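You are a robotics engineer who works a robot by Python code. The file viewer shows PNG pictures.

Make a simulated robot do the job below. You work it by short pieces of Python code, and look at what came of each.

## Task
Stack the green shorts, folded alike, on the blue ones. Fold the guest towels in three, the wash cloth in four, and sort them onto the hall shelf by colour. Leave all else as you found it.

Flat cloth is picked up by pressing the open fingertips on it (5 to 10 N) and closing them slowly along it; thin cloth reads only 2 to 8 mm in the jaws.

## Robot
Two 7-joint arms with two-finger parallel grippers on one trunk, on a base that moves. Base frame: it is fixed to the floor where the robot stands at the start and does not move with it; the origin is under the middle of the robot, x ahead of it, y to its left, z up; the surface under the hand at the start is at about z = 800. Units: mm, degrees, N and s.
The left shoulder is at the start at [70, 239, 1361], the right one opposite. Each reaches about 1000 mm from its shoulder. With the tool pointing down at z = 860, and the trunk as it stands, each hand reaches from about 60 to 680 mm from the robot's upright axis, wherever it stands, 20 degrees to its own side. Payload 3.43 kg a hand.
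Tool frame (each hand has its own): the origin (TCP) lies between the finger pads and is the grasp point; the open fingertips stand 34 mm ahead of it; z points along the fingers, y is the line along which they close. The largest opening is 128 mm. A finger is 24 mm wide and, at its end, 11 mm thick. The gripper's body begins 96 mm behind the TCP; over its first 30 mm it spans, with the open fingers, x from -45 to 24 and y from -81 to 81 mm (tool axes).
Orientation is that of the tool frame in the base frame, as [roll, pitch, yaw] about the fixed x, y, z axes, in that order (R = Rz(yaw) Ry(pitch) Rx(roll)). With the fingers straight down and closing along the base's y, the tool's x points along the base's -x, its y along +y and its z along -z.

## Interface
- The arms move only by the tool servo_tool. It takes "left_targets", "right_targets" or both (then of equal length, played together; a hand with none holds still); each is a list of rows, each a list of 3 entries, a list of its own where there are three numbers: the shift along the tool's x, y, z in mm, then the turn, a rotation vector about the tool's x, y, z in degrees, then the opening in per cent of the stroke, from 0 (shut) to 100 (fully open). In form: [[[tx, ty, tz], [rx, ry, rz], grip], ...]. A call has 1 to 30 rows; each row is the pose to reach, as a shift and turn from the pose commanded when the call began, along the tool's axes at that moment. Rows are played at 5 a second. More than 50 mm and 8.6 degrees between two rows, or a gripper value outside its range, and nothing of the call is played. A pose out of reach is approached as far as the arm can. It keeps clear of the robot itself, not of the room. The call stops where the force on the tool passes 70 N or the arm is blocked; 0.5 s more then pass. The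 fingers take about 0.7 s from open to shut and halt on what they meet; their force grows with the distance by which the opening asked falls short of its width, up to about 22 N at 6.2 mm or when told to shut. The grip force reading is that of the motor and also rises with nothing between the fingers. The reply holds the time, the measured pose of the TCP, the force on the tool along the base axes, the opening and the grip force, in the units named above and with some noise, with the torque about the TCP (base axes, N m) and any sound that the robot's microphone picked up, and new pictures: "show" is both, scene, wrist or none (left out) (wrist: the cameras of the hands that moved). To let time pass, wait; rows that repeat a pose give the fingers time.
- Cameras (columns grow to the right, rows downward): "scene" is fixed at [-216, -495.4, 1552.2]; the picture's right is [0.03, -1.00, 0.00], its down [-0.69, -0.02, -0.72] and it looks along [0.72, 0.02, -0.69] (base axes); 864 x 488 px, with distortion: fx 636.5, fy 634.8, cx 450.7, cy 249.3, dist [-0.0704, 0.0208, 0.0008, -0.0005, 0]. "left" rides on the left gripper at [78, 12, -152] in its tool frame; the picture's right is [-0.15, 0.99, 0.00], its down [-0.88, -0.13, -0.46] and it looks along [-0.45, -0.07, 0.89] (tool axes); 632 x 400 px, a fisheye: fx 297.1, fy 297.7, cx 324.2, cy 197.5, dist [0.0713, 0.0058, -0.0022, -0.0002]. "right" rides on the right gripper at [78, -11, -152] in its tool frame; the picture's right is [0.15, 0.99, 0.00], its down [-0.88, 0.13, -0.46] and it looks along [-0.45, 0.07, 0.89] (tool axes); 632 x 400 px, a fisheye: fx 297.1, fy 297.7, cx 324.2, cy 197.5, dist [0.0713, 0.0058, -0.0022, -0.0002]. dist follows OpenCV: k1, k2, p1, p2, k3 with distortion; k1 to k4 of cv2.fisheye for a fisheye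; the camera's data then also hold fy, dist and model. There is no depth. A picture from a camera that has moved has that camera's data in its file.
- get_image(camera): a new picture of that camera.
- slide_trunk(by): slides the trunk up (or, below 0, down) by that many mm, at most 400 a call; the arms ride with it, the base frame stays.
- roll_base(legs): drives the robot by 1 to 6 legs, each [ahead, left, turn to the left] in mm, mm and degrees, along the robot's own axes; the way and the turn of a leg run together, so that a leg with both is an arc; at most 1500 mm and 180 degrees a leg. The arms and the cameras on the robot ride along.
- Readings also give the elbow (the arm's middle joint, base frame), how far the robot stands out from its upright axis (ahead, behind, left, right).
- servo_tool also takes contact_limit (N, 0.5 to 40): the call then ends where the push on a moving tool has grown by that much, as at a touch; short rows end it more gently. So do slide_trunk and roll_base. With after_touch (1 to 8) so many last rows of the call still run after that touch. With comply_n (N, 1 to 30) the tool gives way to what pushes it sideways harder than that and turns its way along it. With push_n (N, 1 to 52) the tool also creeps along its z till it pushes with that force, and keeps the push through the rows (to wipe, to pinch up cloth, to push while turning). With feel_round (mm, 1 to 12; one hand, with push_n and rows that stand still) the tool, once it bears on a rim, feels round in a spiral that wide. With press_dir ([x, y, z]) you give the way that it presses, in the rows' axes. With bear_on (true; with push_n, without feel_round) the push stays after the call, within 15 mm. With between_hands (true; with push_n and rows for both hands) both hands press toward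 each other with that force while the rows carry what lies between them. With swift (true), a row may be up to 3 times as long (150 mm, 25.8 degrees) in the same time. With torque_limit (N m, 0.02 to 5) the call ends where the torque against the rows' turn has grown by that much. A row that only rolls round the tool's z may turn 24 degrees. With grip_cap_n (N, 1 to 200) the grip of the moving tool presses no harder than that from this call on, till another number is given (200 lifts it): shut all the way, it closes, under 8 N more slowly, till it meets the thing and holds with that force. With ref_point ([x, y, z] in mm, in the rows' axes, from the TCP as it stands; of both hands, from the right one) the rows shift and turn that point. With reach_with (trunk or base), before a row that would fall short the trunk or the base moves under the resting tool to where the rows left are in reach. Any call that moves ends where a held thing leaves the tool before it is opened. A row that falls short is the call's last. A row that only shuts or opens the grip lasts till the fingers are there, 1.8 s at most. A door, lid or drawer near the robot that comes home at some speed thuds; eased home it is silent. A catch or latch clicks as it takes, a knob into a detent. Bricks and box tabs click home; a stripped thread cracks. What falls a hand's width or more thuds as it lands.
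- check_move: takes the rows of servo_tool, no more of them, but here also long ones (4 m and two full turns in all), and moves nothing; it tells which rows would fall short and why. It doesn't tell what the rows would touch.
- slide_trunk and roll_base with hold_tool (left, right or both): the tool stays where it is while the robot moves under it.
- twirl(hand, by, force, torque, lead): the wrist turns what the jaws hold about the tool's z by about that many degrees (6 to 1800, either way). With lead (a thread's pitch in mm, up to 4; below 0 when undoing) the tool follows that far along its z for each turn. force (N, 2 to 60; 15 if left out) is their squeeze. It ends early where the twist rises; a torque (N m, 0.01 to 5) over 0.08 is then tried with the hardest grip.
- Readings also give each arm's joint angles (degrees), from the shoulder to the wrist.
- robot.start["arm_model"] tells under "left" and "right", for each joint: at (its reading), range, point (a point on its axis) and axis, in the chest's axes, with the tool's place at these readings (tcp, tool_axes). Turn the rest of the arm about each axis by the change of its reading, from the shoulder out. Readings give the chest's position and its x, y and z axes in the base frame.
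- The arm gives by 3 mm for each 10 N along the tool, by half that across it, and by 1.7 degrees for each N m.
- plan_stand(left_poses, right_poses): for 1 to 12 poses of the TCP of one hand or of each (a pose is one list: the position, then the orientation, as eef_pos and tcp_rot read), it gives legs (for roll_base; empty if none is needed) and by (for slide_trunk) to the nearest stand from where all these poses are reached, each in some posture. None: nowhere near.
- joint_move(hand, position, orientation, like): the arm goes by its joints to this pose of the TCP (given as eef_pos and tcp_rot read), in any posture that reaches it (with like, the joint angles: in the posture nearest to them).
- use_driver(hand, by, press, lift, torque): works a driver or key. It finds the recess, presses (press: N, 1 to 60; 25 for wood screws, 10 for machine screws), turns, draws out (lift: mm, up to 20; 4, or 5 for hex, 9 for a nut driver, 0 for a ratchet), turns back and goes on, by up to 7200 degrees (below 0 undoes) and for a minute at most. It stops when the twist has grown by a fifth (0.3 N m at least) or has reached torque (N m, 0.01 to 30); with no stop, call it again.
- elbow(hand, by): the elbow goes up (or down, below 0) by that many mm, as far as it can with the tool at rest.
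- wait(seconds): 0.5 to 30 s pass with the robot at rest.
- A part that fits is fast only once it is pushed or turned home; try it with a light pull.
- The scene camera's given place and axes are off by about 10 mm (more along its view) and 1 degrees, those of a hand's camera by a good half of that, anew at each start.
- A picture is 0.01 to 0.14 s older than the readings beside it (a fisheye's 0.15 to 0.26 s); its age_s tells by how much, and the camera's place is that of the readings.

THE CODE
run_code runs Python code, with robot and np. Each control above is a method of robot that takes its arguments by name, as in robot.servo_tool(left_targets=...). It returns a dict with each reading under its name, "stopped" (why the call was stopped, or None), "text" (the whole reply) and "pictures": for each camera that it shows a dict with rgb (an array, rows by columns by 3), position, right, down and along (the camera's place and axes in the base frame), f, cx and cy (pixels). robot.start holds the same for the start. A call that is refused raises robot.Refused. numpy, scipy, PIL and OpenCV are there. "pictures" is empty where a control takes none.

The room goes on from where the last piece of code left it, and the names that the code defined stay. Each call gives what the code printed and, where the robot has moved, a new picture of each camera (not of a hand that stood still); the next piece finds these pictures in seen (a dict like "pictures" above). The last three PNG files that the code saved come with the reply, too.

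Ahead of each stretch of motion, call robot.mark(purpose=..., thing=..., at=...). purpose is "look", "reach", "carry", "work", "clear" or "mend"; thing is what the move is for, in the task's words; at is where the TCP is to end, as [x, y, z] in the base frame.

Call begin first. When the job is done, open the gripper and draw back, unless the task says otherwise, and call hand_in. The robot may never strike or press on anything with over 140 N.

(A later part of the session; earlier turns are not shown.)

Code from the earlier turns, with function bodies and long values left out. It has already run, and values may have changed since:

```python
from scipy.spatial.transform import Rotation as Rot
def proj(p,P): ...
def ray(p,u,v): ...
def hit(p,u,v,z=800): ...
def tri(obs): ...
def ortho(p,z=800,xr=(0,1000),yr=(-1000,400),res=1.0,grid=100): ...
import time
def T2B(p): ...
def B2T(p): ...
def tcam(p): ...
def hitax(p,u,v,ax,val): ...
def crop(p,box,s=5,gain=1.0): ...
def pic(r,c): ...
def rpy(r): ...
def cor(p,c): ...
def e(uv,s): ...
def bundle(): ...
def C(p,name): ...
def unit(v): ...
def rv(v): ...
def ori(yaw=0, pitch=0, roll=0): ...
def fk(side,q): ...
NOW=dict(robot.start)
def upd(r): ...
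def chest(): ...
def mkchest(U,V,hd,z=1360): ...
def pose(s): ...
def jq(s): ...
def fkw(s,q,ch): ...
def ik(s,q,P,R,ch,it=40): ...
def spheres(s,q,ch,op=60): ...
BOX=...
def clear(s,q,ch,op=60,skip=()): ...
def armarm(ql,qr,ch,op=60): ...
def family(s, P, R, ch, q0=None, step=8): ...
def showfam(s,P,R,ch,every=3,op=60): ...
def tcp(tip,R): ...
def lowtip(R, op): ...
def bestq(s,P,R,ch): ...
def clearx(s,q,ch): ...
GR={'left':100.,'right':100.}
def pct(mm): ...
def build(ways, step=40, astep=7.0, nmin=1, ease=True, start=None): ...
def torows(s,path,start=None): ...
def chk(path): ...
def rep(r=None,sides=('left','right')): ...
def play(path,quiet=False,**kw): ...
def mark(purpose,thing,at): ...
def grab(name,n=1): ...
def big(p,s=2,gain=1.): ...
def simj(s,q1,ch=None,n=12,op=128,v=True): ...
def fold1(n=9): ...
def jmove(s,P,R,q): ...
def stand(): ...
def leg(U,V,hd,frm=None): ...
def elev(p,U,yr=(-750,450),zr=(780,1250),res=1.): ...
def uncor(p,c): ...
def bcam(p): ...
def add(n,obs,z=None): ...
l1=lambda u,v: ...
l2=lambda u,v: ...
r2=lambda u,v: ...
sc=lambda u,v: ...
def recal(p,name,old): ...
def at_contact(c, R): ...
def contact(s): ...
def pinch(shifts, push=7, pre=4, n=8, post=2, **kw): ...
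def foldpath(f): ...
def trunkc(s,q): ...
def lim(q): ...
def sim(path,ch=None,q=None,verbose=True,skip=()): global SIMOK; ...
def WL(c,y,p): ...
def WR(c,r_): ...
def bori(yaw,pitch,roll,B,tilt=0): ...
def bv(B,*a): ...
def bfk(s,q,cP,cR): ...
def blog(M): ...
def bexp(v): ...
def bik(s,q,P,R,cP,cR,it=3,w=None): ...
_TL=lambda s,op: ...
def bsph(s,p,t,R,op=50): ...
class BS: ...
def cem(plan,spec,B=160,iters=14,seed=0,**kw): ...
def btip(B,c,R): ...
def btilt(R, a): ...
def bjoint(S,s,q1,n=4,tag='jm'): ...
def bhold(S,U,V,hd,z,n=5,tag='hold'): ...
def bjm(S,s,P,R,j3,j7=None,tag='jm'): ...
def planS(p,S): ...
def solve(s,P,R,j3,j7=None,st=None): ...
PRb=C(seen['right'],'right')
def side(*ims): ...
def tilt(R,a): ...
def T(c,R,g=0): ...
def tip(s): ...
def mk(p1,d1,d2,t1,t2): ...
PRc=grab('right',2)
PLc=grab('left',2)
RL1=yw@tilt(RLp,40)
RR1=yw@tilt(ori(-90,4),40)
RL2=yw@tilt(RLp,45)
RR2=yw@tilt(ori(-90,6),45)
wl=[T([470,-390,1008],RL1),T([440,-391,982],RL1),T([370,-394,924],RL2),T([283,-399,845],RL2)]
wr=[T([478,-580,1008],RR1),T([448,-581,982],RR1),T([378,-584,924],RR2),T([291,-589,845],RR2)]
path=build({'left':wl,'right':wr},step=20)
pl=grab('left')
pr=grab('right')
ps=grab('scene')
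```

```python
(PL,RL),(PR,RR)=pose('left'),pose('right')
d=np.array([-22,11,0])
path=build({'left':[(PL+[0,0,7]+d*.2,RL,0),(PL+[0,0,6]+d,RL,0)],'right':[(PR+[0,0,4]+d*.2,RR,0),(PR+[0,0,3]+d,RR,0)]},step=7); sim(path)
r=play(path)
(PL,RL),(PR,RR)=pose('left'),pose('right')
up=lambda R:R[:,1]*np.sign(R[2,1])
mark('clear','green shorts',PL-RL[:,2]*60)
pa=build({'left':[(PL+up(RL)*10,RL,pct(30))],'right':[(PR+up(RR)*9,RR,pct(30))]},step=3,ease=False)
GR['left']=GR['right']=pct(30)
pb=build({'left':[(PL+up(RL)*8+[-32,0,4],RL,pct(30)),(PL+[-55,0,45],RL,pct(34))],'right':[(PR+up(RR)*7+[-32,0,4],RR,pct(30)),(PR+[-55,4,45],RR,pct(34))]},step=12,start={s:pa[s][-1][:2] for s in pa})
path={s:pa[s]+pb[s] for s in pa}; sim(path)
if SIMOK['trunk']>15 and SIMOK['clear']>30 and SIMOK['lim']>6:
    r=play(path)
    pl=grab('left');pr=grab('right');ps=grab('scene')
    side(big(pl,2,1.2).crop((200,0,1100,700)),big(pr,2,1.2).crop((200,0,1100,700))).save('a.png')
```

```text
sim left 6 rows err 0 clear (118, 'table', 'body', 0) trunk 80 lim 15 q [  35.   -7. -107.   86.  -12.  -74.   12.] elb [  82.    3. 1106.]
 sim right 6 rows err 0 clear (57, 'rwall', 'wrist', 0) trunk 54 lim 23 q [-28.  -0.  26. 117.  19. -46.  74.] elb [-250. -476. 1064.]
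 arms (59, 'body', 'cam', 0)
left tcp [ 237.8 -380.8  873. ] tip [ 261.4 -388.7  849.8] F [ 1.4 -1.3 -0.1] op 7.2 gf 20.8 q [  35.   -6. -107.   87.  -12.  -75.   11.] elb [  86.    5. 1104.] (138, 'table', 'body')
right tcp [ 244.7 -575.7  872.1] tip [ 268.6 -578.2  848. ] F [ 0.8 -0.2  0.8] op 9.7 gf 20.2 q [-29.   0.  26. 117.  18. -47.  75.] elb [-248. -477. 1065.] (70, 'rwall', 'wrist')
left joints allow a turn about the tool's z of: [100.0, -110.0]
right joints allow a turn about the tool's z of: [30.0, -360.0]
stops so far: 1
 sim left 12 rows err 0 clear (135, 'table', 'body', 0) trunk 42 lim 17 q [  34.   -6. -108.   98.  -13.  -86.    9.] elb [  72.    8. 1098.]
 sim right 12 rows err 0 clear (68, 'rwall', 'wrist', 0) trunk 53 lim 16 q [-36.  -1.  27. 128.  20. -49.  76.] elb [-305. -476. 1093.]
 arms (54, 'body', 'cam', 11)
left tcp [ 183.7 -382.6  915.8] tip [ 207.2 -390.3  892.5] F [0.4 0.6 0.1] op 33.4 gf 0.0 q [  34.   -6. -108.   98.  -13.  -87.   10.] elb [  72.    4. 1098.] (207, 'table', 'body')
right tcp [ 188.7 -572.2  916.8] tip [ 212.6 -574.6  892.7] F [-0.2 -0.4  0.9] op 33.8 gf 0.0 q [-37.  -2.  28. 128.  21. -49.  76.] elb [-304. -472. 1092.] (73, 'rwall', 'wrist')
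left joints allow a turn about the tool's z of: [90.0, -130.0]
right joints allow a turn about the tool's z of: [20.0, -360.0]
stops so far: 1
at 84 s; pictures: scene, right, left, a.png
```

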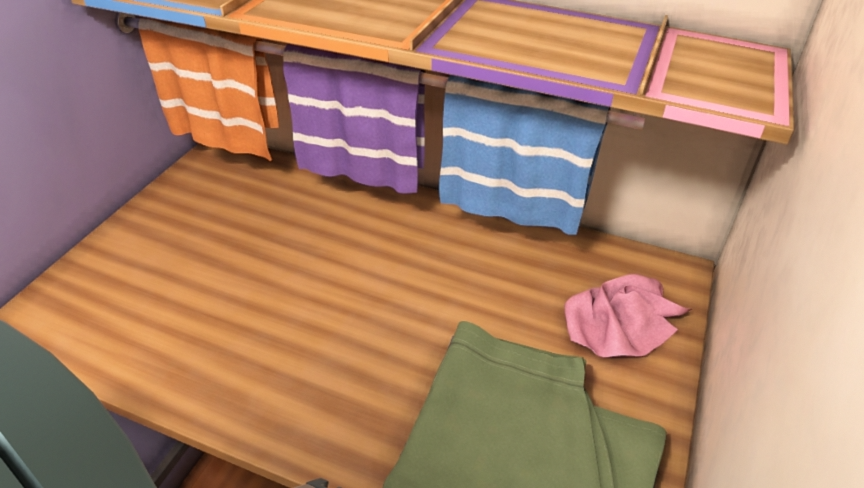

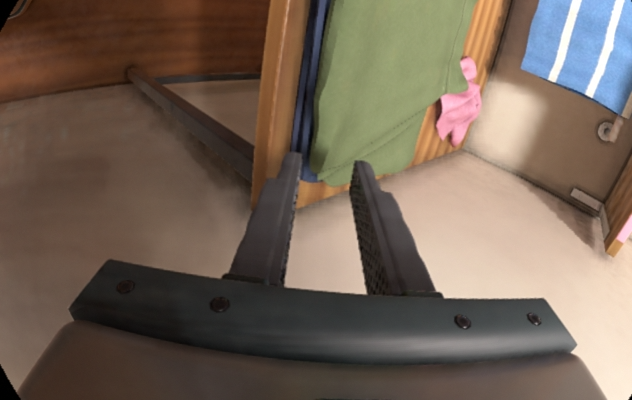

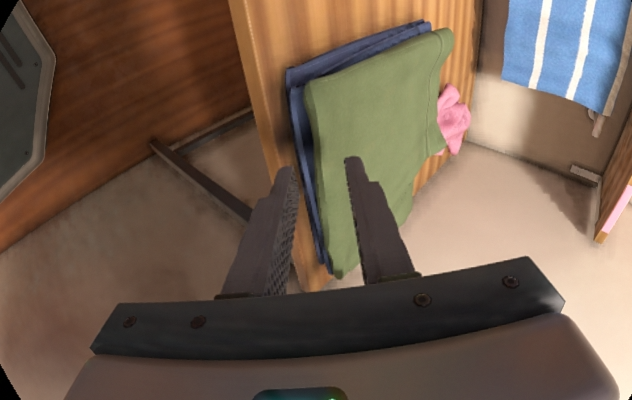

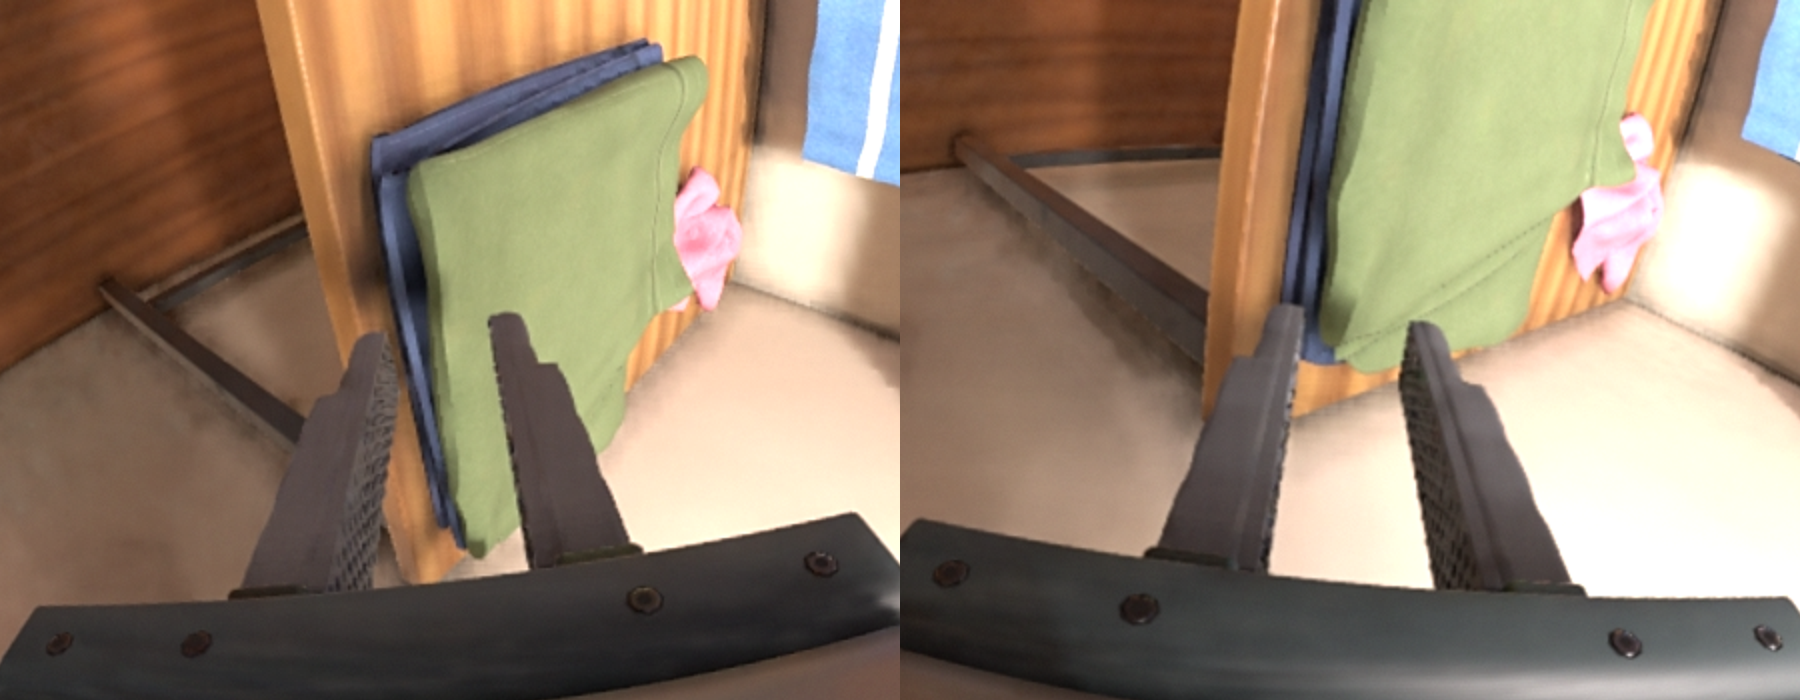

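```python
SE=grab('scene',4)
crop(SE,(110,0,450,210),5,1.3).save('a.png'); crop(SE,(390,50,700,250),5,1.3).save('b.png')
big(PRb,3,1.1).save('c.png')
```

```text
at 84 s; pictures: a.png, b.png, c.png
```

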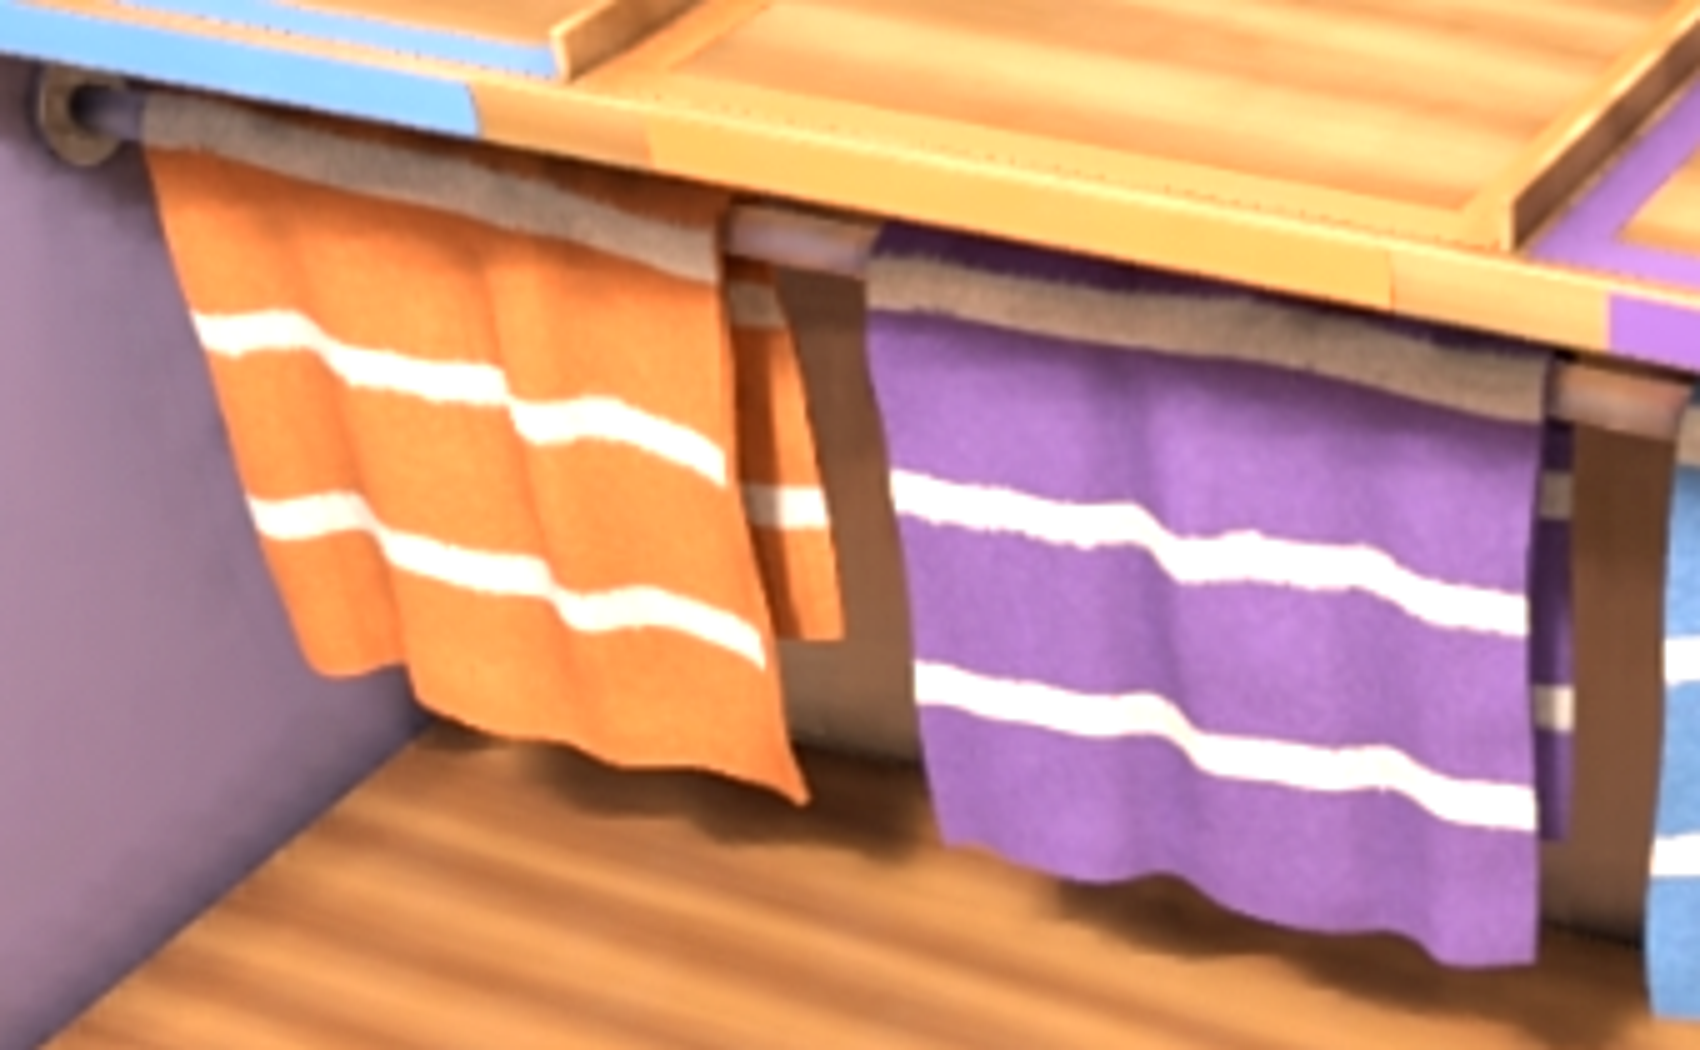

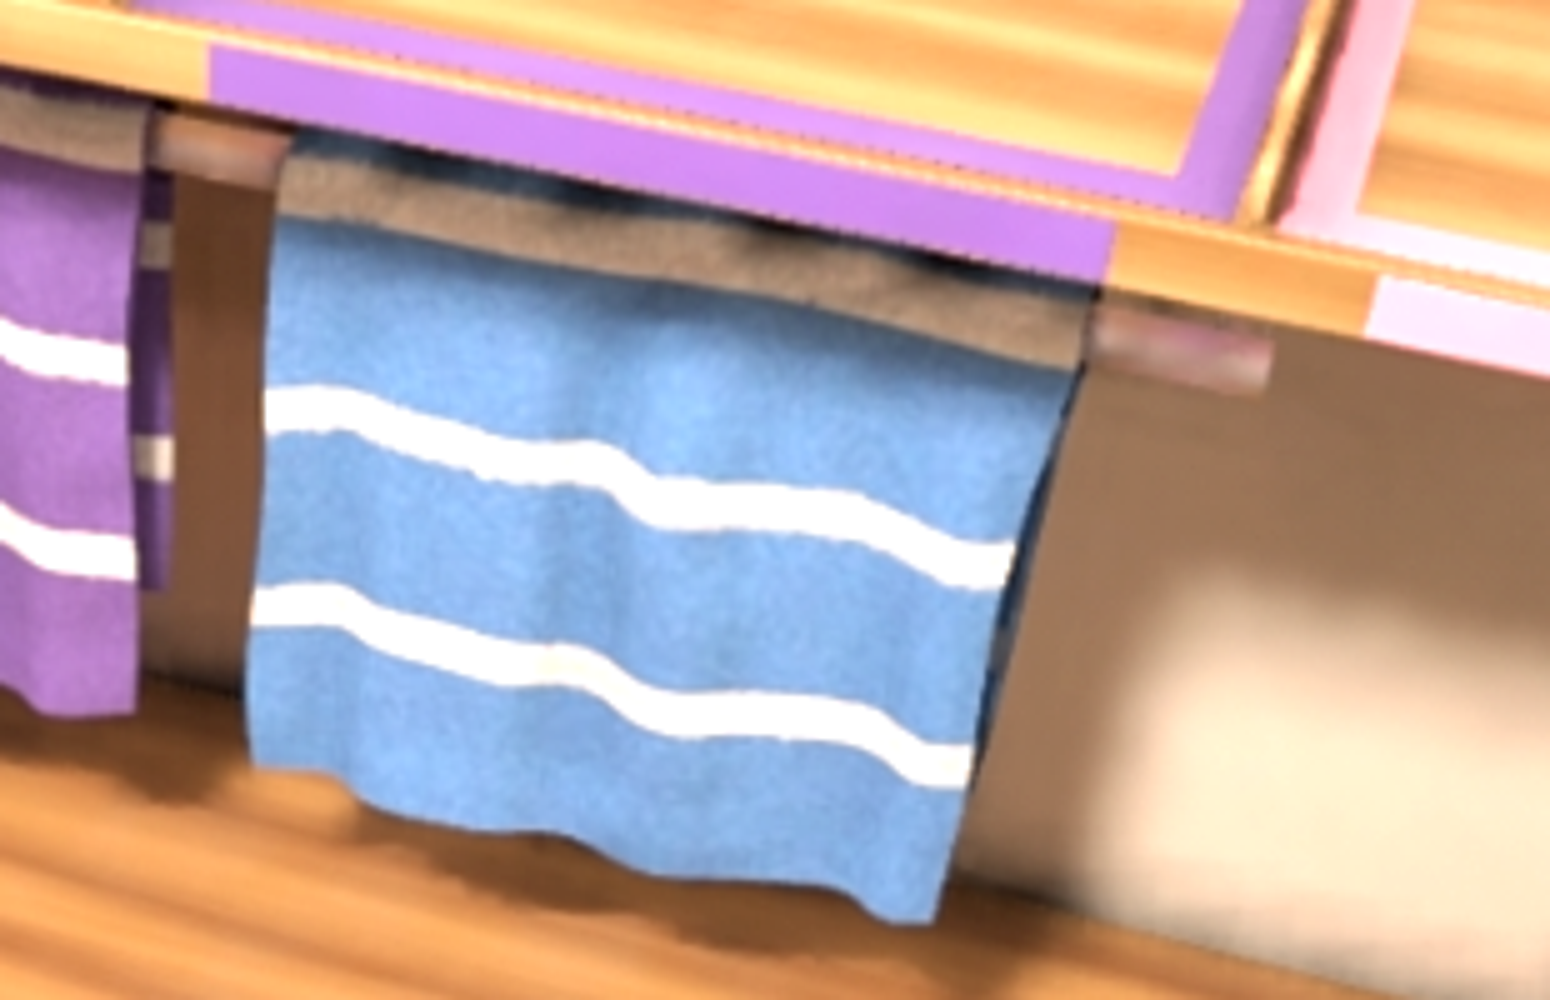

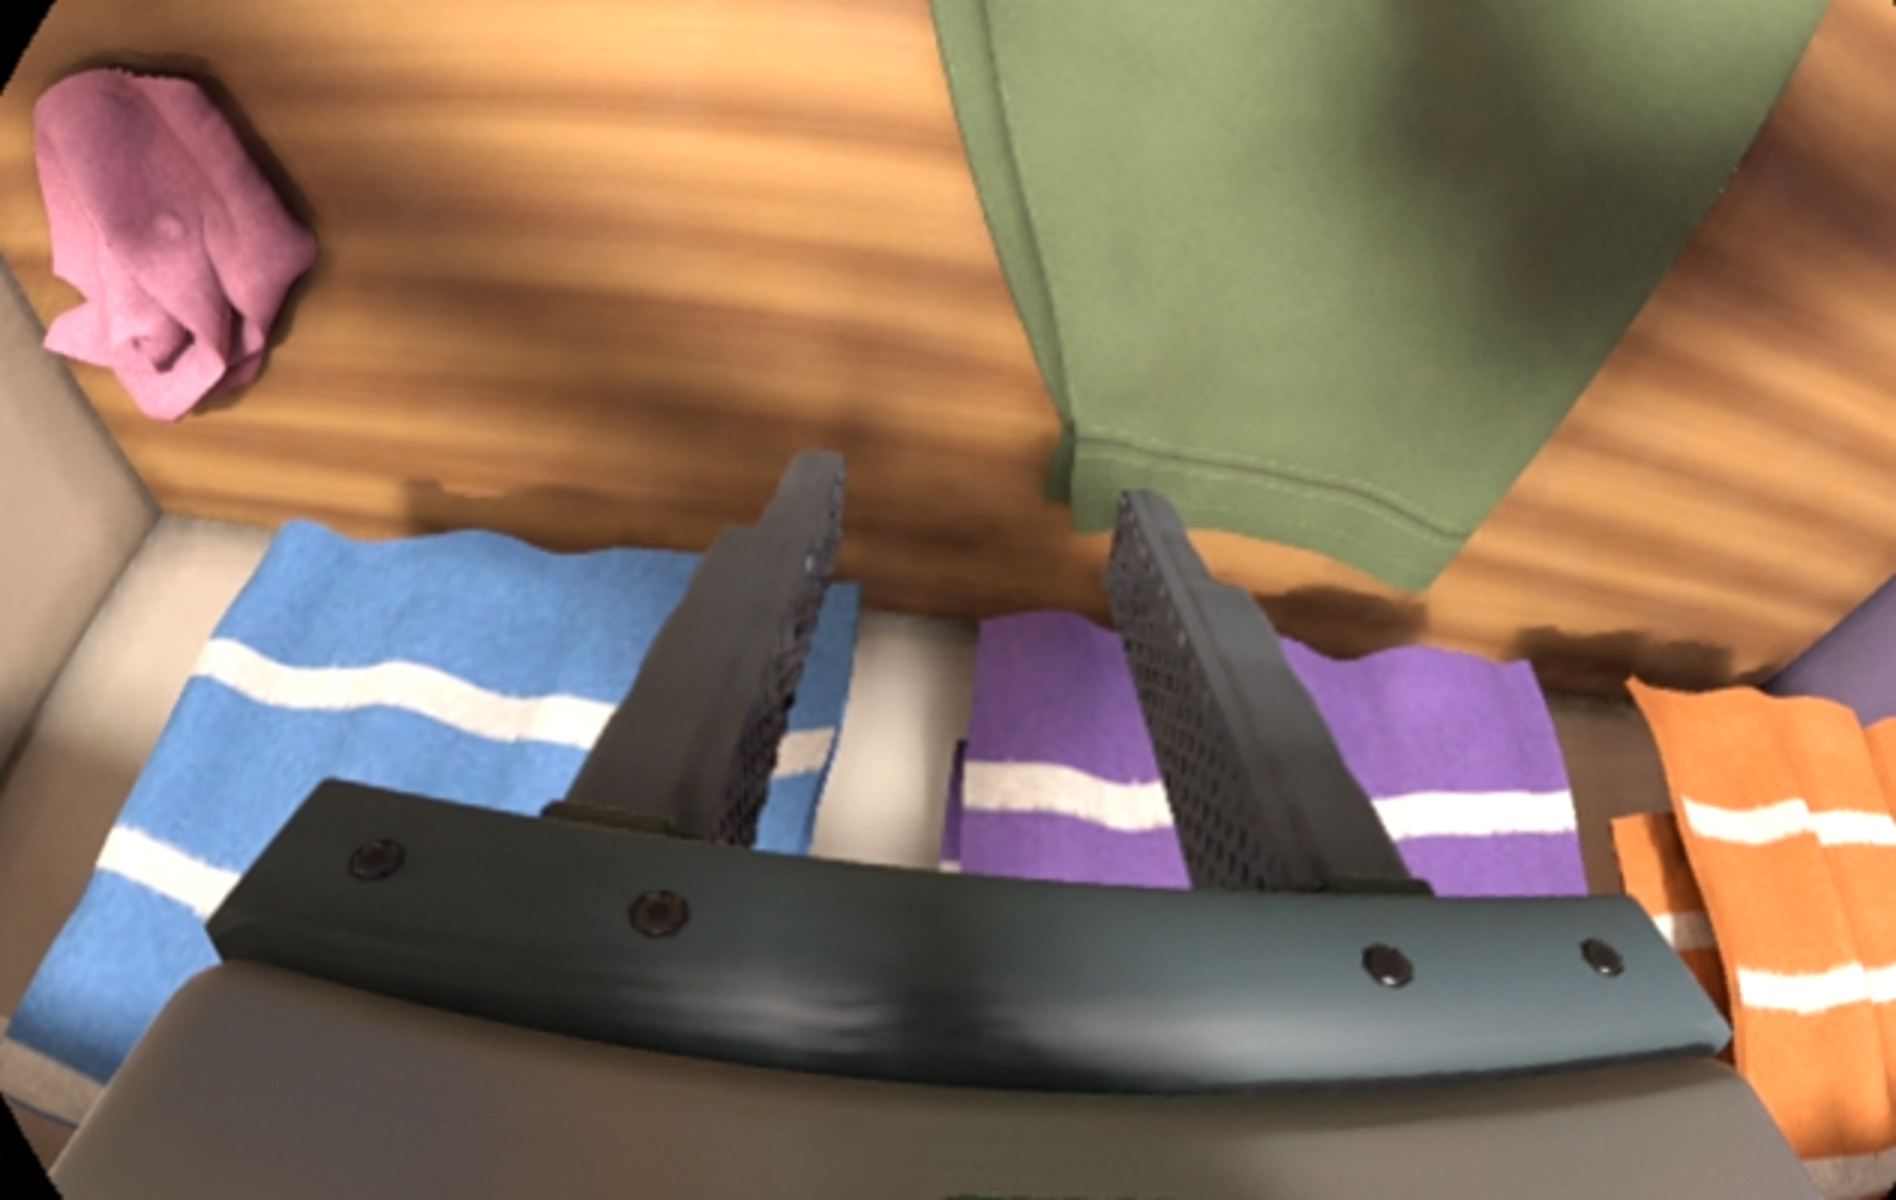

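```python
sa=lambda u,v:(SE,*(e((u,v),5)+[110,0])); sb=lambda u,v:(SE,*(e((u,v),5)+[390,50]))
rb=lambda u,v:(PRb,*e((u,v),3)); rc=lambda u,v:(PRc,*e((u,v),3)); lc=lambda u,v:(PLc,*e((u,v),3))
def pt(n,*o): X,r_=tri(o); print(n,X.round(),np.abs(r_).max()); return X
pt('purple BL',sa(945,842),rb(1527,660)); pt('purple BR',sa(1536,962),rb(980,620),rc(1210,80))
pt('purple back BR',sa(1565,838),rb(958,742))
pt('blue BL',sb(253,768),rb(860,583),rc(1180,166),lc(1154,416)); pt('blue BR',sb(935,922),rb(278,528))
pt('orange BR',sa(808,803),rb(1628,678)); pt('orange back BR',sa(843,638),rb(1612,819))
pt('rail end',sb(1270,368),rc(1360,882)); pt('rail gap',sb(280,160),rc(1610,283),lc(1526,565))
pt('shelf label L bottom',sb(210,103),rc(1725,382))
pt('divider top front',sa(1510,205),lc(1657,740))
print(hitax(SE,*sa(310,665)[1:],0,735),hitax(SE,*sa(145,110)[1:],0,735),hitax(SE,*sa(725,215)[1:],0,735))
```

```text
purple BL [739.  48. 870.] 0.5
purple BR [ 726. -192.  892.] 1.7
purple back BR [ 749. -193.  927.] 1.2
blue BL [ 727. -234.  880.] 2.8
blue BR [ 720. -463.  891.] 0.2
orange BR [734. 101. 878.] 0.5
orange back BR [764.  94. 933.] 0.3
rail end [ 725. -522. 1103.] 0.3
rail gap [ 731. -241. 1102.] 2.1
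shelf label L bottom [ 633. -257. 1171.] 0.2
divider top front [ 649. -225. 1193.] 5.5
[735.         323.66957641 887.20942857] [ 735.          317.31496346 1109.46314767] [ 735.           85.29434714 1107.94758663]
at 84 s; pictures: none, as the robot has not moved
```

```python
BOX['shelf']=([632,-686,1165],[848,370,1195]); BOX['rail']=([718,-525,880],[770,370,1116])
BOX['stack']=([245,-650,790],[535,-335,852])
SG={'left':1,'right':-1}
def sori(s,phi,psi,rho=0,t=0): return rv([0,-t,0])@ori(-SG[s]*phi,90-psi)@rv([0,0,-SG[s]*rho])
def bsori(s,phi,psi,rho,B,t=0):
    return btilt(bori(-SG[s]*np.asarray(phi,float),90-np.asarray(psi,float),0,B)@Rot.from_euler('z',-SG[s]*np.broadcast_to(np.asarray(rho,float),(B,))[:,None],degrees=True).as_matrix(),t)
def both(B,U,Vc,hw,z,phi,psi,rho,t=0):
    f=lambda a,s:a[s] if isinstance(a,dict) else a
    return {s:btip(B,(U,Vc+SG[s]*hw,z),bsori(s,f(phi,s),f(psi,s),f(rho,s),B,t)) for s in SG}
def planT(p,S):
    B=S.B; S.skip=('rail',)
    S.setb(p['UA'],p['VA'],0,p['z'])
    g=both(B,735,-73,86,900,p['fg'],p['sg'],0)
    for s in SG: S.set(s,*g[s],p['j'+s[0]],0)
    S.check('grasp'); Vc=p['Vc']
    S.go(4,'out',**both(B,600,Vc,88,1010,p['fg'],p['sg'],p['r1']))
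    S.skip=()
    S.base(p['UB'],p['VB'],0,p['z'])
    S.go(4,'off',**both(B,350,Vc,88,1160,p['f2'],p['s2'],p['r2']))
    S.go(4,'hang',**both(B,585,Vc,88,1230,p['f3'],p['s3'],p['r3']))
    S.go(5,'lay',**both(B,305,Vc,88,950,p['f4'],p['s4'],p['r4']))
    S.go(4,'fold1',**both(B,440,Vc,88,825,p['f5'],p['s5'],p['r5']))
    S.go(4,'pinch',**both(B,560,Vc,98,803,90,p['s6'],180))
    S.go(2,None,**both(B,450,Vc,98,900,90,p['s6'],180,20))
    S.go(2,'fold2',**both(B,335,Vc,98,825,90,p['s6'],180,35))
    S.go(2,'pinch3',**both(B,335,Vc,90,810,90,p['s6'],180,0))
    S.cost+=(90-p['f5'])*.01+(p['s5']-30)*.01+(190-p['r5'])*.005+(60-p['fg'])*.01+abs(p['UB']-p['UA'])*.002+abs(p['VB']-p['VA'])*.002+(170-p['r3'])*.005+(p['sg']-15)*.01
spec=dict(UA=(-200,0),VA=(-200,-50),UB=(-300,-50),VB=(-200,-50),z=(1300,1455),Vc=(-140,-70),jl=(-90,30),jr=(-90,30),fg=(40,60),sg=(15,35),r1=(0,60),f2=(20,70),s2=(0,45),r2=(50,170),f3=(20,80),s3=(0,45),r3=(120,180),f4=(30,90),s4=(15,55),r4=(130,200),f5=(65,95),s5=(30,50),r5=(165,205),s6=(55,75))
t0=time.time(); pT=cem(planT,spec,B=240,iters=30); print(time.time()-t0)
```

```text
score 0.18 {'UA': -51, 'VA': -123, 'UB': -78, 'VB': -123, 'z': 1452, 'Vc': -119, 'jl': 9, 'jr': 6, 'fg': 54, 'sg': 16, 'r1': 21, 'f2': 70, 's2': 0, 'r2': 51, 'f3': 62, 's3': 20, 'r3': 180, 'f4': 83, 's4': 30, 'r4': 143, 'f5': 95, 's5': 46, 'r5': 205, 's6': 61}
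grasp   l q[  32    6    9   40   81  -61 -102] e[ 277  166 1108] a101 h45 t138 l17 | r q[ 30  -1   6  43  77 -55 -99] e[ 269 -353 1101] a91 h45 t109 l19 aa229 r14
out     l q[  8   3   5  96  67 -66 -45] e[ 115  147 1033] a139 h109 t89 l26 | r q[  8   3   6  96  67 -66 -45] e[ 115 -384 1034] a141 h105 t82 l25 aa230 r14
base    l q[  8   3   5  96  67 -66 -45] e[  88  147 1033] a139 h127 t89 l26 | r q[  8   3   6  96  67 -66 -45] e[  88 -384 1034] a150 h105 t82 l25 aa230 r15
off     l q[-10   4  15 128  93 -82 -10] e[ -46  160 1026] a102 h155 t76 l16 | r q[-10   4  16 127  93 -82 -10] e[ -47 -396 1027] a183 h219 t66 l16 aa278 r14
hang    l q[ 28   0  12 111  60 -98 139] e[ 229  125 1091] a133 h68 t115 l16 | r q[ 28  -1  12 111  59 -98 139] e[ 229 -360 1092] a158 h68 t108 l16 aa247 r14
lay     l q[-12   9   6 116  69 -93  68] e[ -57  186 1031] a99 h163 t88 l22 | r q[-12   8   6 116  69 -93  68] e[ -57 -422 1032] a170 h111 t80 l21 aa267 r14
fold1   l q[ 12   3   2  80  46 -97 111] e[ 119  140 1041] a146 h83 t92 l18 | r q[ 12   2   3  79  45 -97 111] e[ 119 -376 1042] a116 h31 t85 l18 aa241 r14
pinch   l q[ 28   4  -9  59  36 -84  94] e[ 227  141 1090] a105 h77 t121 l26 | r q[ 28   3  -9  59  36 -84  93] e[ 227 -378 1091] a105 h55 t114 l26 aa184 r14
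fold2   l q[-22   9 -10 114  31 -54  85] e[-130  180 1046] a105 h74 t83 l30 | r q[-22   8 -10 114  31 -54  84] e[-131 -415 1047] a132 h33 t74 l30 aa184 r14
pinch3  l q[ -4   6  -9 104  34 -93 103] e[   2  158 1024] a127 h108 t80 l21 | r q[ -4   5  -8 104  33 -93 103] e[   2 -393 1025] a134 h64 t72 l21 aa168 r14
{'arm': 91, 'hand': 32, 'trunk': 67, 'lim': 16, 'arms': 168, 'reach': 15}
23.188206434249878
at 84 s; pictures: none, as the robot has not moved
```

```python
STA=(-65,-115,0,1452)
def ST(s,c,phi,psi,rho=0,t=0,g=0): R=sori(s,phi,psi,rho,t); return (tcp(c,R),R,g)
def dn(s,phi):
    a=np.radians(phi); return np.array([np.cos(a),-SG[s]*np.sin(a),0]),np.array([-np.sin(a),-SG[s]*np.cos(a),0])
EDGE={'left':np.array([735,45,890.]),'right':np.array([728,-190,893.])}
chA=mkchest(*STA[:3],STA[3]); ch=chest(); PRE={}
for s in SG:
    P,R,_=ST(s,EDGE[s]+[-60,SG[s]*5,5],55,18)
    q=solve(s,P,R,6,0,st=STA); _,_,Pn,Rn=fkw(s,q,ch); PRE[s]=(Pn,Rn,q); print(s,q.round(),Pn.round())
simj('left',PRE['left'][2],n=8,op=40)
_q=NOW['left_joint angles']; NOW['left_joint angles']=PRE['left'][2]; simj('right',PRE['right'][2],n=8,op=40); NOW['left_joint angles']=_q
```

```text
left [ 24.   9.   6.  53.  81. -63. -94.] [478. 107. 907.]
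right [ 21.   2.   6.  60.  74. -60. -90.] [ 524. -188.  909.]
0.0 tcp [ 181. -381.  919.] elb [  72.    5. 1098.] (62, 'stack', 'finger') (53, 'body', 'cam')
0.12 tcp [ 242. -347.  896.] elb [  70.   18. 1096.] (5, 'stack', 'finger') (84, 'body', 'cam')
0.25 tcp [ 289. -305.  877.] elb [  67.   32. 1093.] (14, 'stack', 'finger') (150, 'body', 'cam')
0.38 tcp [ 328. -260.  864.] elb [  63.   49. 1091.] (55, 'stack', 'finger') (230, 'body', 'cam')
0.5 tcp [ 363. -213.  860.] elb [  58.   67. 1089.] (98, 'stack', 'finger') (312, 'body', 'cam')
0.62 tcp [ 398. -158.  864.] elb [  51.   86. 1086.] (127, 'table', 'cam') (349, 'upper', 'upper')
0.75 tcp [432. -90. 876.] elb [  42.  106. 1084.] (99, 'table', 'cam') (349, 'upper', 'upper')
0.88 tcp [462.  -2. 891.] elb [  31.  126. 1082.] (73, 'table', 'cam') (349, 'upper', 'upper')
1.0 tcp [478. 107. 907.] elb [  18.  147. 1081.] (44, 'lwall', 'wrist') (349, 'upper', 'upper')
0.0 tcp [ 185. -570.  920.] elb [-310. -474. 1094.] (58, 'stack', 'finger') (349, 'upper', 'upper')
0.12 tcp [ 230. -523.  878.] elb [-262. -467. 1067.] (4, 'stack', 'finger') (349, 'upper', 'upper')
0.25 tcp [ 277. -471.  849.] elb [-212. -460. 1046.] (-12, 'stack', 'finger') (349, 'upper', 'upper')
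0.38 tcp [ 324. -417.  833.] elb [-159. -453. 1033.] (-12, 'stack', 'finger') (349, 'upper', 'upper')
0.5 tcp [ 369. -363.  829.] elb [-105. -445. 1026.] (-12, 'stack', 'finger') (349, 'upper', 'upper')
0.62 tcp [ 412. -311.  837.] elb [ -51. -437. 1026.] (-12, 'stack', 'cam') (340, 'finger', 'finger')
0.75 tcp [ 452. -264.  853.] elb [   2. -430. 1033.] (-20, 'stack', 'cam') (287, 'finger', 'finger')
0.88 tcp [ 490. -222.  878.] elb [  55. -422. 1047.] (-16, 'stack', 'cam') (243, 'finger', 'finger')
1.0 tcp [ 524. -188.  909.] elb [ 105. -415. 1067.] (0, 'stack', 'cam') (212, 'finger', 'finger')
at 84 s; pictures: none, as the robot has not moved
```

```python
def jclear(s,q1,n=12,op=44,qo=None,ch=None):
    ch=ch or chest(); q0=jq(s); o='left' if s=='right' else 'right'; qo=jq(o) if qo is None else qo; c=(1e9,);a=1e9;t=1e9;zm=1e9
    for f in np.linspace(0,1,n+1):
        q=q0+(q1-q0)*f; c=min(c,clear(s,q,ch,op)); a=min(a,(armarm(q,qo,ch,op) if s=='left' else armarm(qo,q,ch,op))[0]); t=min(t,trunkc(s,q)); zm=min(zm,fkw(s,q,ch)[2][2])
    return c,a,t,round(zm)
for U,z in[(640,1000),(640,1050),(600,1080),(620,1120)]:
    for s in SG:
        P,R,_=ST(s,[U,EDGE[s][1]+(-10 if s=='left' else 10),z],50,18)
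        q=solve(s,P,R,6,0,st=STA); _,_,Pn,Rn=fkw(s,q,ch); PRE[s]=(Pn,Rn,q); print(U,z,s,q.round(),Pn.round(),jclear(s,q,qo=PRE['left'][2] if s=='right' else None),clear(s,q,chA))
```

```text
640 1000 left [ 13.   8.   6.  87.  69. -63. -66.] [ 444.   84. 1012.] ((26, 'stack', 'finger'), 53, 43, 918) (76, 'lwall', 'wrist')
640 1000 right [ 13.  -2.   6.  89.  59. -63. -65.] [ 492. -177. 1011.] ((-7, 'stack', 'finger'), 175, 26, 890) (84, 'shelf', 'body')
640 1050 left [ 15.   9.   6.  94.  66. -66. -58.] [ 444.   83. 1062.] ((35, 'stack', 'finger'), 53, 43, 919) (42, 'shelf', 'body')
640 1050 right [ 15.  -2.   6.  96.  56. -67. -58.] [ 492. -177. 1061.] ((6, 'stack', 'finger'), 175, 26, 903) (42, 'shelf', 'body')
600 1080 left [ 10.  10.   6. 105.  65. -68. -51.] [ 405.   76. 1092.] ((46, 'stack', 'finger'), 53, 43, 919) (61, 'shelf', 'body')
600 1080 right [ 11.  -2.   6. 107.  54. -71. -52.] [ 453. -184. 1091.] ((17, 'stack', 'finger'), 175, 25, 914) (61, 'shelf', 'body')
620 1120 left [ 15.  10.   6. 105.  63. -71. -46.] [ 425.   80. 1132.] ((46, 'stack', 'finger'), 53, 43, 919) (24, 'shelf', 'finger')
620 1120 right [ 15.  -2.   6. 107.  52. -75. -47.] [ 472. -180. 1131.] ((20, 'stack', 'finger'), 175, 25, 916) (24, 'shelf', 'finger')
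at 84 s; pictures: none, as the robot has not moved
```

```python
for s,(U,z) in dict(left=(600,1070),right=(585,1110)).items():
    P,R,_=ST(s,[U,EDGE[s][1]+(-10 if s=='left' else 10),z],50,18)
    q=solve(s,P,R,6,0,st=STA); _,_,Pn,Rn=fkw(s,q,chest()); print(jclear(s,q))
    mark('reach','purple guest towel',Pn); r=jmove(s,Pn,Rn,q)
S=BS(1,True); S.base(*STA,n=4); print({k:round(v[0]) for k,v in S.m.items()})
if min(S.m['arm'][0],S.m['hand'][0])>25:
    mark('reach','purple guest towel',S.T['left'][0][0])
    r=upd(robot.roll_base(legs=[leg(*STA[:3])])); rep(r); print(stand())
```

```text
((45, 'stack', 'finger'), 53, 43, 919)
left tcp [ 405.2   76.1 1081.2] tip [ 430.1   55.4 1070.7] F [-0.7 -0.2 -0.6] op 33.4 gf 0.2 q [ 12.  32. -18. 104.  76. -42. -42.] elb [ -98.  272. 1101.] (8, 'lwall', 'elbow')
stops so far: 1
((22, 'stack', 'finger'), 180, 25, 918)
STOPPED stopped (right hand): the arm was blocked; the commanded pose is now the measured one
right tcp [ 432.2 -185.9 1120. ] tip [ 449.8 -158.3 1110.6] F [-0.1 -0.   0.3] op 33.8 gf 0.1 q [ 15.  31. -29. 115.  49. -36.  -3.] elb [  84. -616. 1099.] (-8, 'rwall', 'elbow')
the right forearm leant on something, up to 60 N
hardest press of base, trunk or arm so far: 48 N
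stops so far: 2
stopped (right hand): the arm was blocked; the commanded pose is now the measured one
base    l q[ 12  32 -18 105  75 -42 -41] e[ 116  346 1097] a-59 h68 t181 l39 | r q[ 15  31 -29 115  49 -36  -3] e[ 135 -558 1098] a45 h80 t173 l28 aa257 r15
{'arm': -60, 'hand': 69, 'trunk': 173, 'lim': 29, 'arms': 257, 'reach': 15}
at 93 s; hardest press of base, trunk or arm so far: 48 N; pictures: scene, right, left
```

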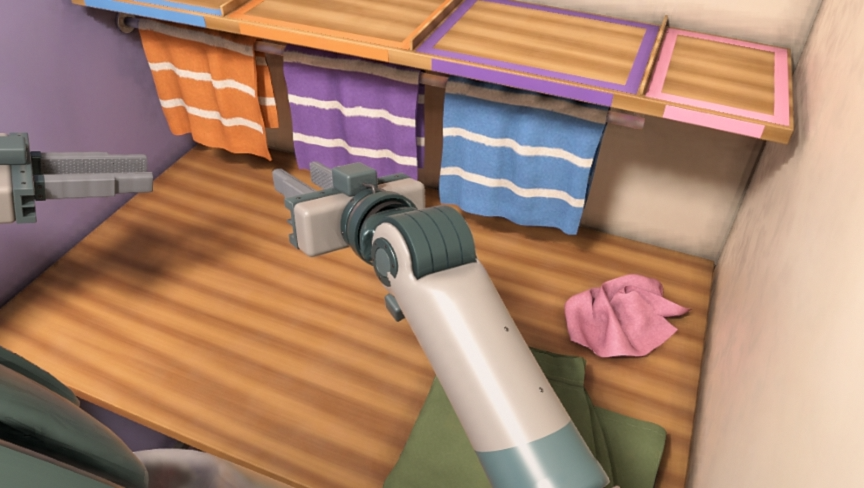

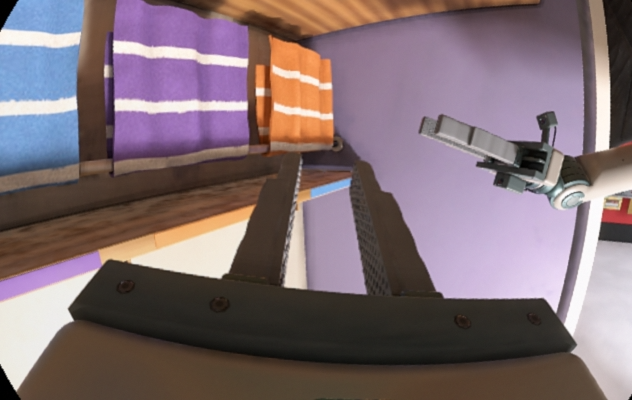

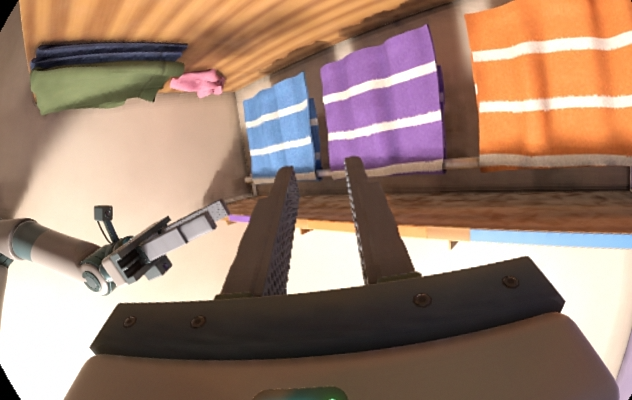

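```python
PRe=C(seen['right'],'right');PLe=C(seen['left'],'left')
for s in SG:
    P,R=fkw(s,jq(s),chest())[2:]
    F=family(s,P,R,chest(),q0=jq(s),step=5)
    for q in F:
        el=fkw(s,q,chest())[0][3]
        if el[2]<1120 and q[1]>-10: print(s,q.round(),el.round(),trunkc(s,q),clear(s,q,chest()))
```

```text
left [ 15.  -9.  27. 105.  54. -90. -65.] [ -16.   10. 1052.] 64 (91, 'lwall', 'wrist')
left [ 14.  -7.  25. 105.  56. -87. -64.] [ -25.   23. 1048.] 69 (91, 'lwall', 'wrist')
left [ 13.  -5.  22. 105.  57. -85. -62.] [ -34.   38. 1045.] 74 (91, 'lwall', 'wrist')
left [ 12.  -3.  19. 105.  59. -82. -60.] [ -43.   52. 1042.] 80 (91, 'lwall', 'wrist')
left [ 11.  -0.  17. 105.  60. -79. -59.] [ -51.   68. 1041.] 86 (91, 'lwall', 'wrist')
left [ 11.   2.  14. 105.  62. -77. -57.] [ -58.   83. 1040.] 92 (91, 'lwall', 'wrist')
left [ 10.   5.  12. 105.  63. -74. -56.] [ -65.   99. 1040.] 99 (91, 'lwall', 'wrist')
left [ 10.   7.   9. 105.  64. -71. -54.] [ -72.  115. 1042.] 106 (91, 'lwall', 'wrist')
left [  9.  10.   7. 105.  66. -68. -53.] [ -77.  132. 1044.] 113 (91, 'lwall', 'wrist')
left [  9.  12.   4. 105.  67. -65. -51.] [ -83.  148. 1047.] 121 (91, 'lwall', 'wrist')
left [  9.  15.   2. 105.  68. -62. -50.] [ -87.  165. 1051.] 129 (91, 'lwall', 'wrist')
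left [  9.  17.  -1. 105.  69. -59. -49.] [ -91.  181. 1055.] 136 (91, 'lwall', 'wrist')
left [  9.  20.  -4. 105.  71. -56. -47.] [ -94.  198. 1061.] 144 (88, 'lwall', 'elbow')
left [  9.  22.  -6. 105.  72. -53. -46.] [ -97.  214. 1067.] 152 (72, 'lwall', 'elbow')
left [ 10.  25.  -9. 105.  73. -51. -45.] [ -98.  229. 1074.] 159 (57, 'lwall', 'elbow')
left [ 10.  27. -12. 105.  74. -48. -44.] [ -99.  245. 1082.] 167 (41, 'lwall', 'elbow')
left [ 11.  30. -15. 105.  75. -45. -43.] [ -99.  259. 1091.] 174 (27, 'lwall', 'elbow')
left [ 12.  32. -18. 105.  75. -42. -41.] [ -99.  274. 1100.] 181 (12, 'lwall', 'elbow')
left [ 13.  34. -20. 105.  76. -39. -40.] [ -98.  287. 1109.] 188 (-1, 'lwall', 'elbow')
left [ 14.  36. -23. 105.  77. -36. -39.] [ -96.  300. 1119.] 194 (-14, 'lwall', 'elbow')
right [  8.  -8.  10. 115.  50. -76. -41.] [   3. -359. 1040.] 34 (161, 'shelf', 'finger')
right [  8.  -6.   8. 115.  50. -73. -39.] [   4. -377. 1037.] 46 (161, 'shelf', 'finger')
right [  8.  -3.   5. 115.  51. -71. -37.] [   5. -396. 1035.] 60 (161, 'shelf', 'finger')
right [  7.  -0.   3. 115.  52. -68. -35.] [   7. -414. 1035.] 70 (161, 'shelf', 'finger')
right [  7.   2.   0. 115.  52. -66. -33.] [  10. -433. 1035.] 78 (161, 'shelf', 'finger')
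right [  7.   5.  -2. 115.  53. -63. -30.] [  14. -451. 1036.] 87 (153, 'rwall', 'elbow')
right [  7.   8.  -4. 115.  53. -60. -28.] [  18. -469. 1038.] 96 (135, 'rwall', 'elbow')
right [  8.  10.  -7. 115.  53. -58. -26.] [  22. -487. 1041.] 104 (117, 'rwall', 'elbow')
right [  8.  13.  -9. 115.  53. -55. -24.] [  27. -504. 1045.] 113 (100, 'rwall', 'elbow')
right [  9.  15. -12. 115.  53. -53. -21.] [  33. -520. 1050.] 121 (84, 'rwall', 'elbow')
right [  9.  18. -14. 115.  53. -50. -19.] [  39. -536. 1055.] 130 (68, 'rwall', 'elbow')
right [ 10.  20. -17. 115.  53. -48. -16.] [  46. -551. 1062.] 138 (53, 'rwall', 'elbow')
right [ 11.  23. -19. 115.  52. -45. -14.] [  52. -565. 1068.] 146 (39, 'rwall', 'elbow')
right [ 12.  25. -22. 115.  52. -43. -11.] [  59. -578. 1076.] 153 (26, 'rwall', 'elbow')
right [ 13.  27. -24. 115.  51. -41.  -8.] [  67. -591. 1083.] 160 (13, 'rwall', 'elbow')
right [ 14.  29. -27. 115.  50. -38.  -6.] [  73. -602. 1092.] 167 (2, 'rwall', 'elbow')
right [ 15.  31. -29. 115.  49. -36.  -3.] [  81. -612. 1100.] 173 (-8, 'rwall', 'elbow')
right [ 16.  33. -32. 115.  48. -34.   0.] [  88. -622. 1108.] 179 (-18, 'rwall', 'elbow')
right [ 17.  34. -34. 115.  46. -33.   3.] [  95. -630. 1116.] 184 (-26, 'rwall', 'elbow')
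at 93 s; hardest press of base, trunk or arm so far: 48 N; pictures: none, as the robot has not moved
```

```python
mark('mend','right elbow at the wall',pose('right')[0])
r=upd(robot.elbow(hand='right',by=-63)); rep(r,('right',))
if jq('right')[1]<15:
    mark('mend','left elbow near the panel',pose('left')[0])
    r=upd(robot.elbow(hand='left',by=-57)); rep(r,('left',))
S=BS(1,True); S.base(*STA,n=4); print({k:round(v[0]) for k,v in S.m.items()})
big(PRe,3,1.1).save('a.png')
```

```text
right tcp [ 433.4 -183.2 1119.5] tip [ 451.  -155.7 1110.1] F [-0.3 -0.3 -1.3] op 33.8 gf 0.1 q [  8.  11.  -8. 115.  54. -57. -25.] elb [  24. -491. 1039.] (116, 'rwall', 'elbow')
the right forearm leant on something, up to 25 N
hardest press of base, trunk or arm so far: 48 N
stops so far: 2
left tcp [ 405.    75.1 1080.9] tip [ 429.9   54.4 1070.4] F [ 0.7  0.7 -0.8] op 33.4 gf 0.0 q [  9.  12.   5. 104.  67. -66. -52.] elb [ -83.  149. 1047.] (86, 'lwall', 'wrist')
hardest press of base, trunk or arm so far: 48 N
stops so far: 2
base    l q[  9  12   5 104  67 -66 -52] e[ 110  218 1044] a68 h68 t120 l34 | r q[  8  11  -8 115  53 -57 -25] e[ 101 -428 1041] a155 h79 t106 l29 aa258 r15
{'arm': 68, 'hand': 68, 'trunk': 106, 'lim': 29, 'arms': 258, 'reach': 15}
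at 95 s; hardest press of base, trunk or arm so far: 48 N; pictures: scene, right, left, a.png
```

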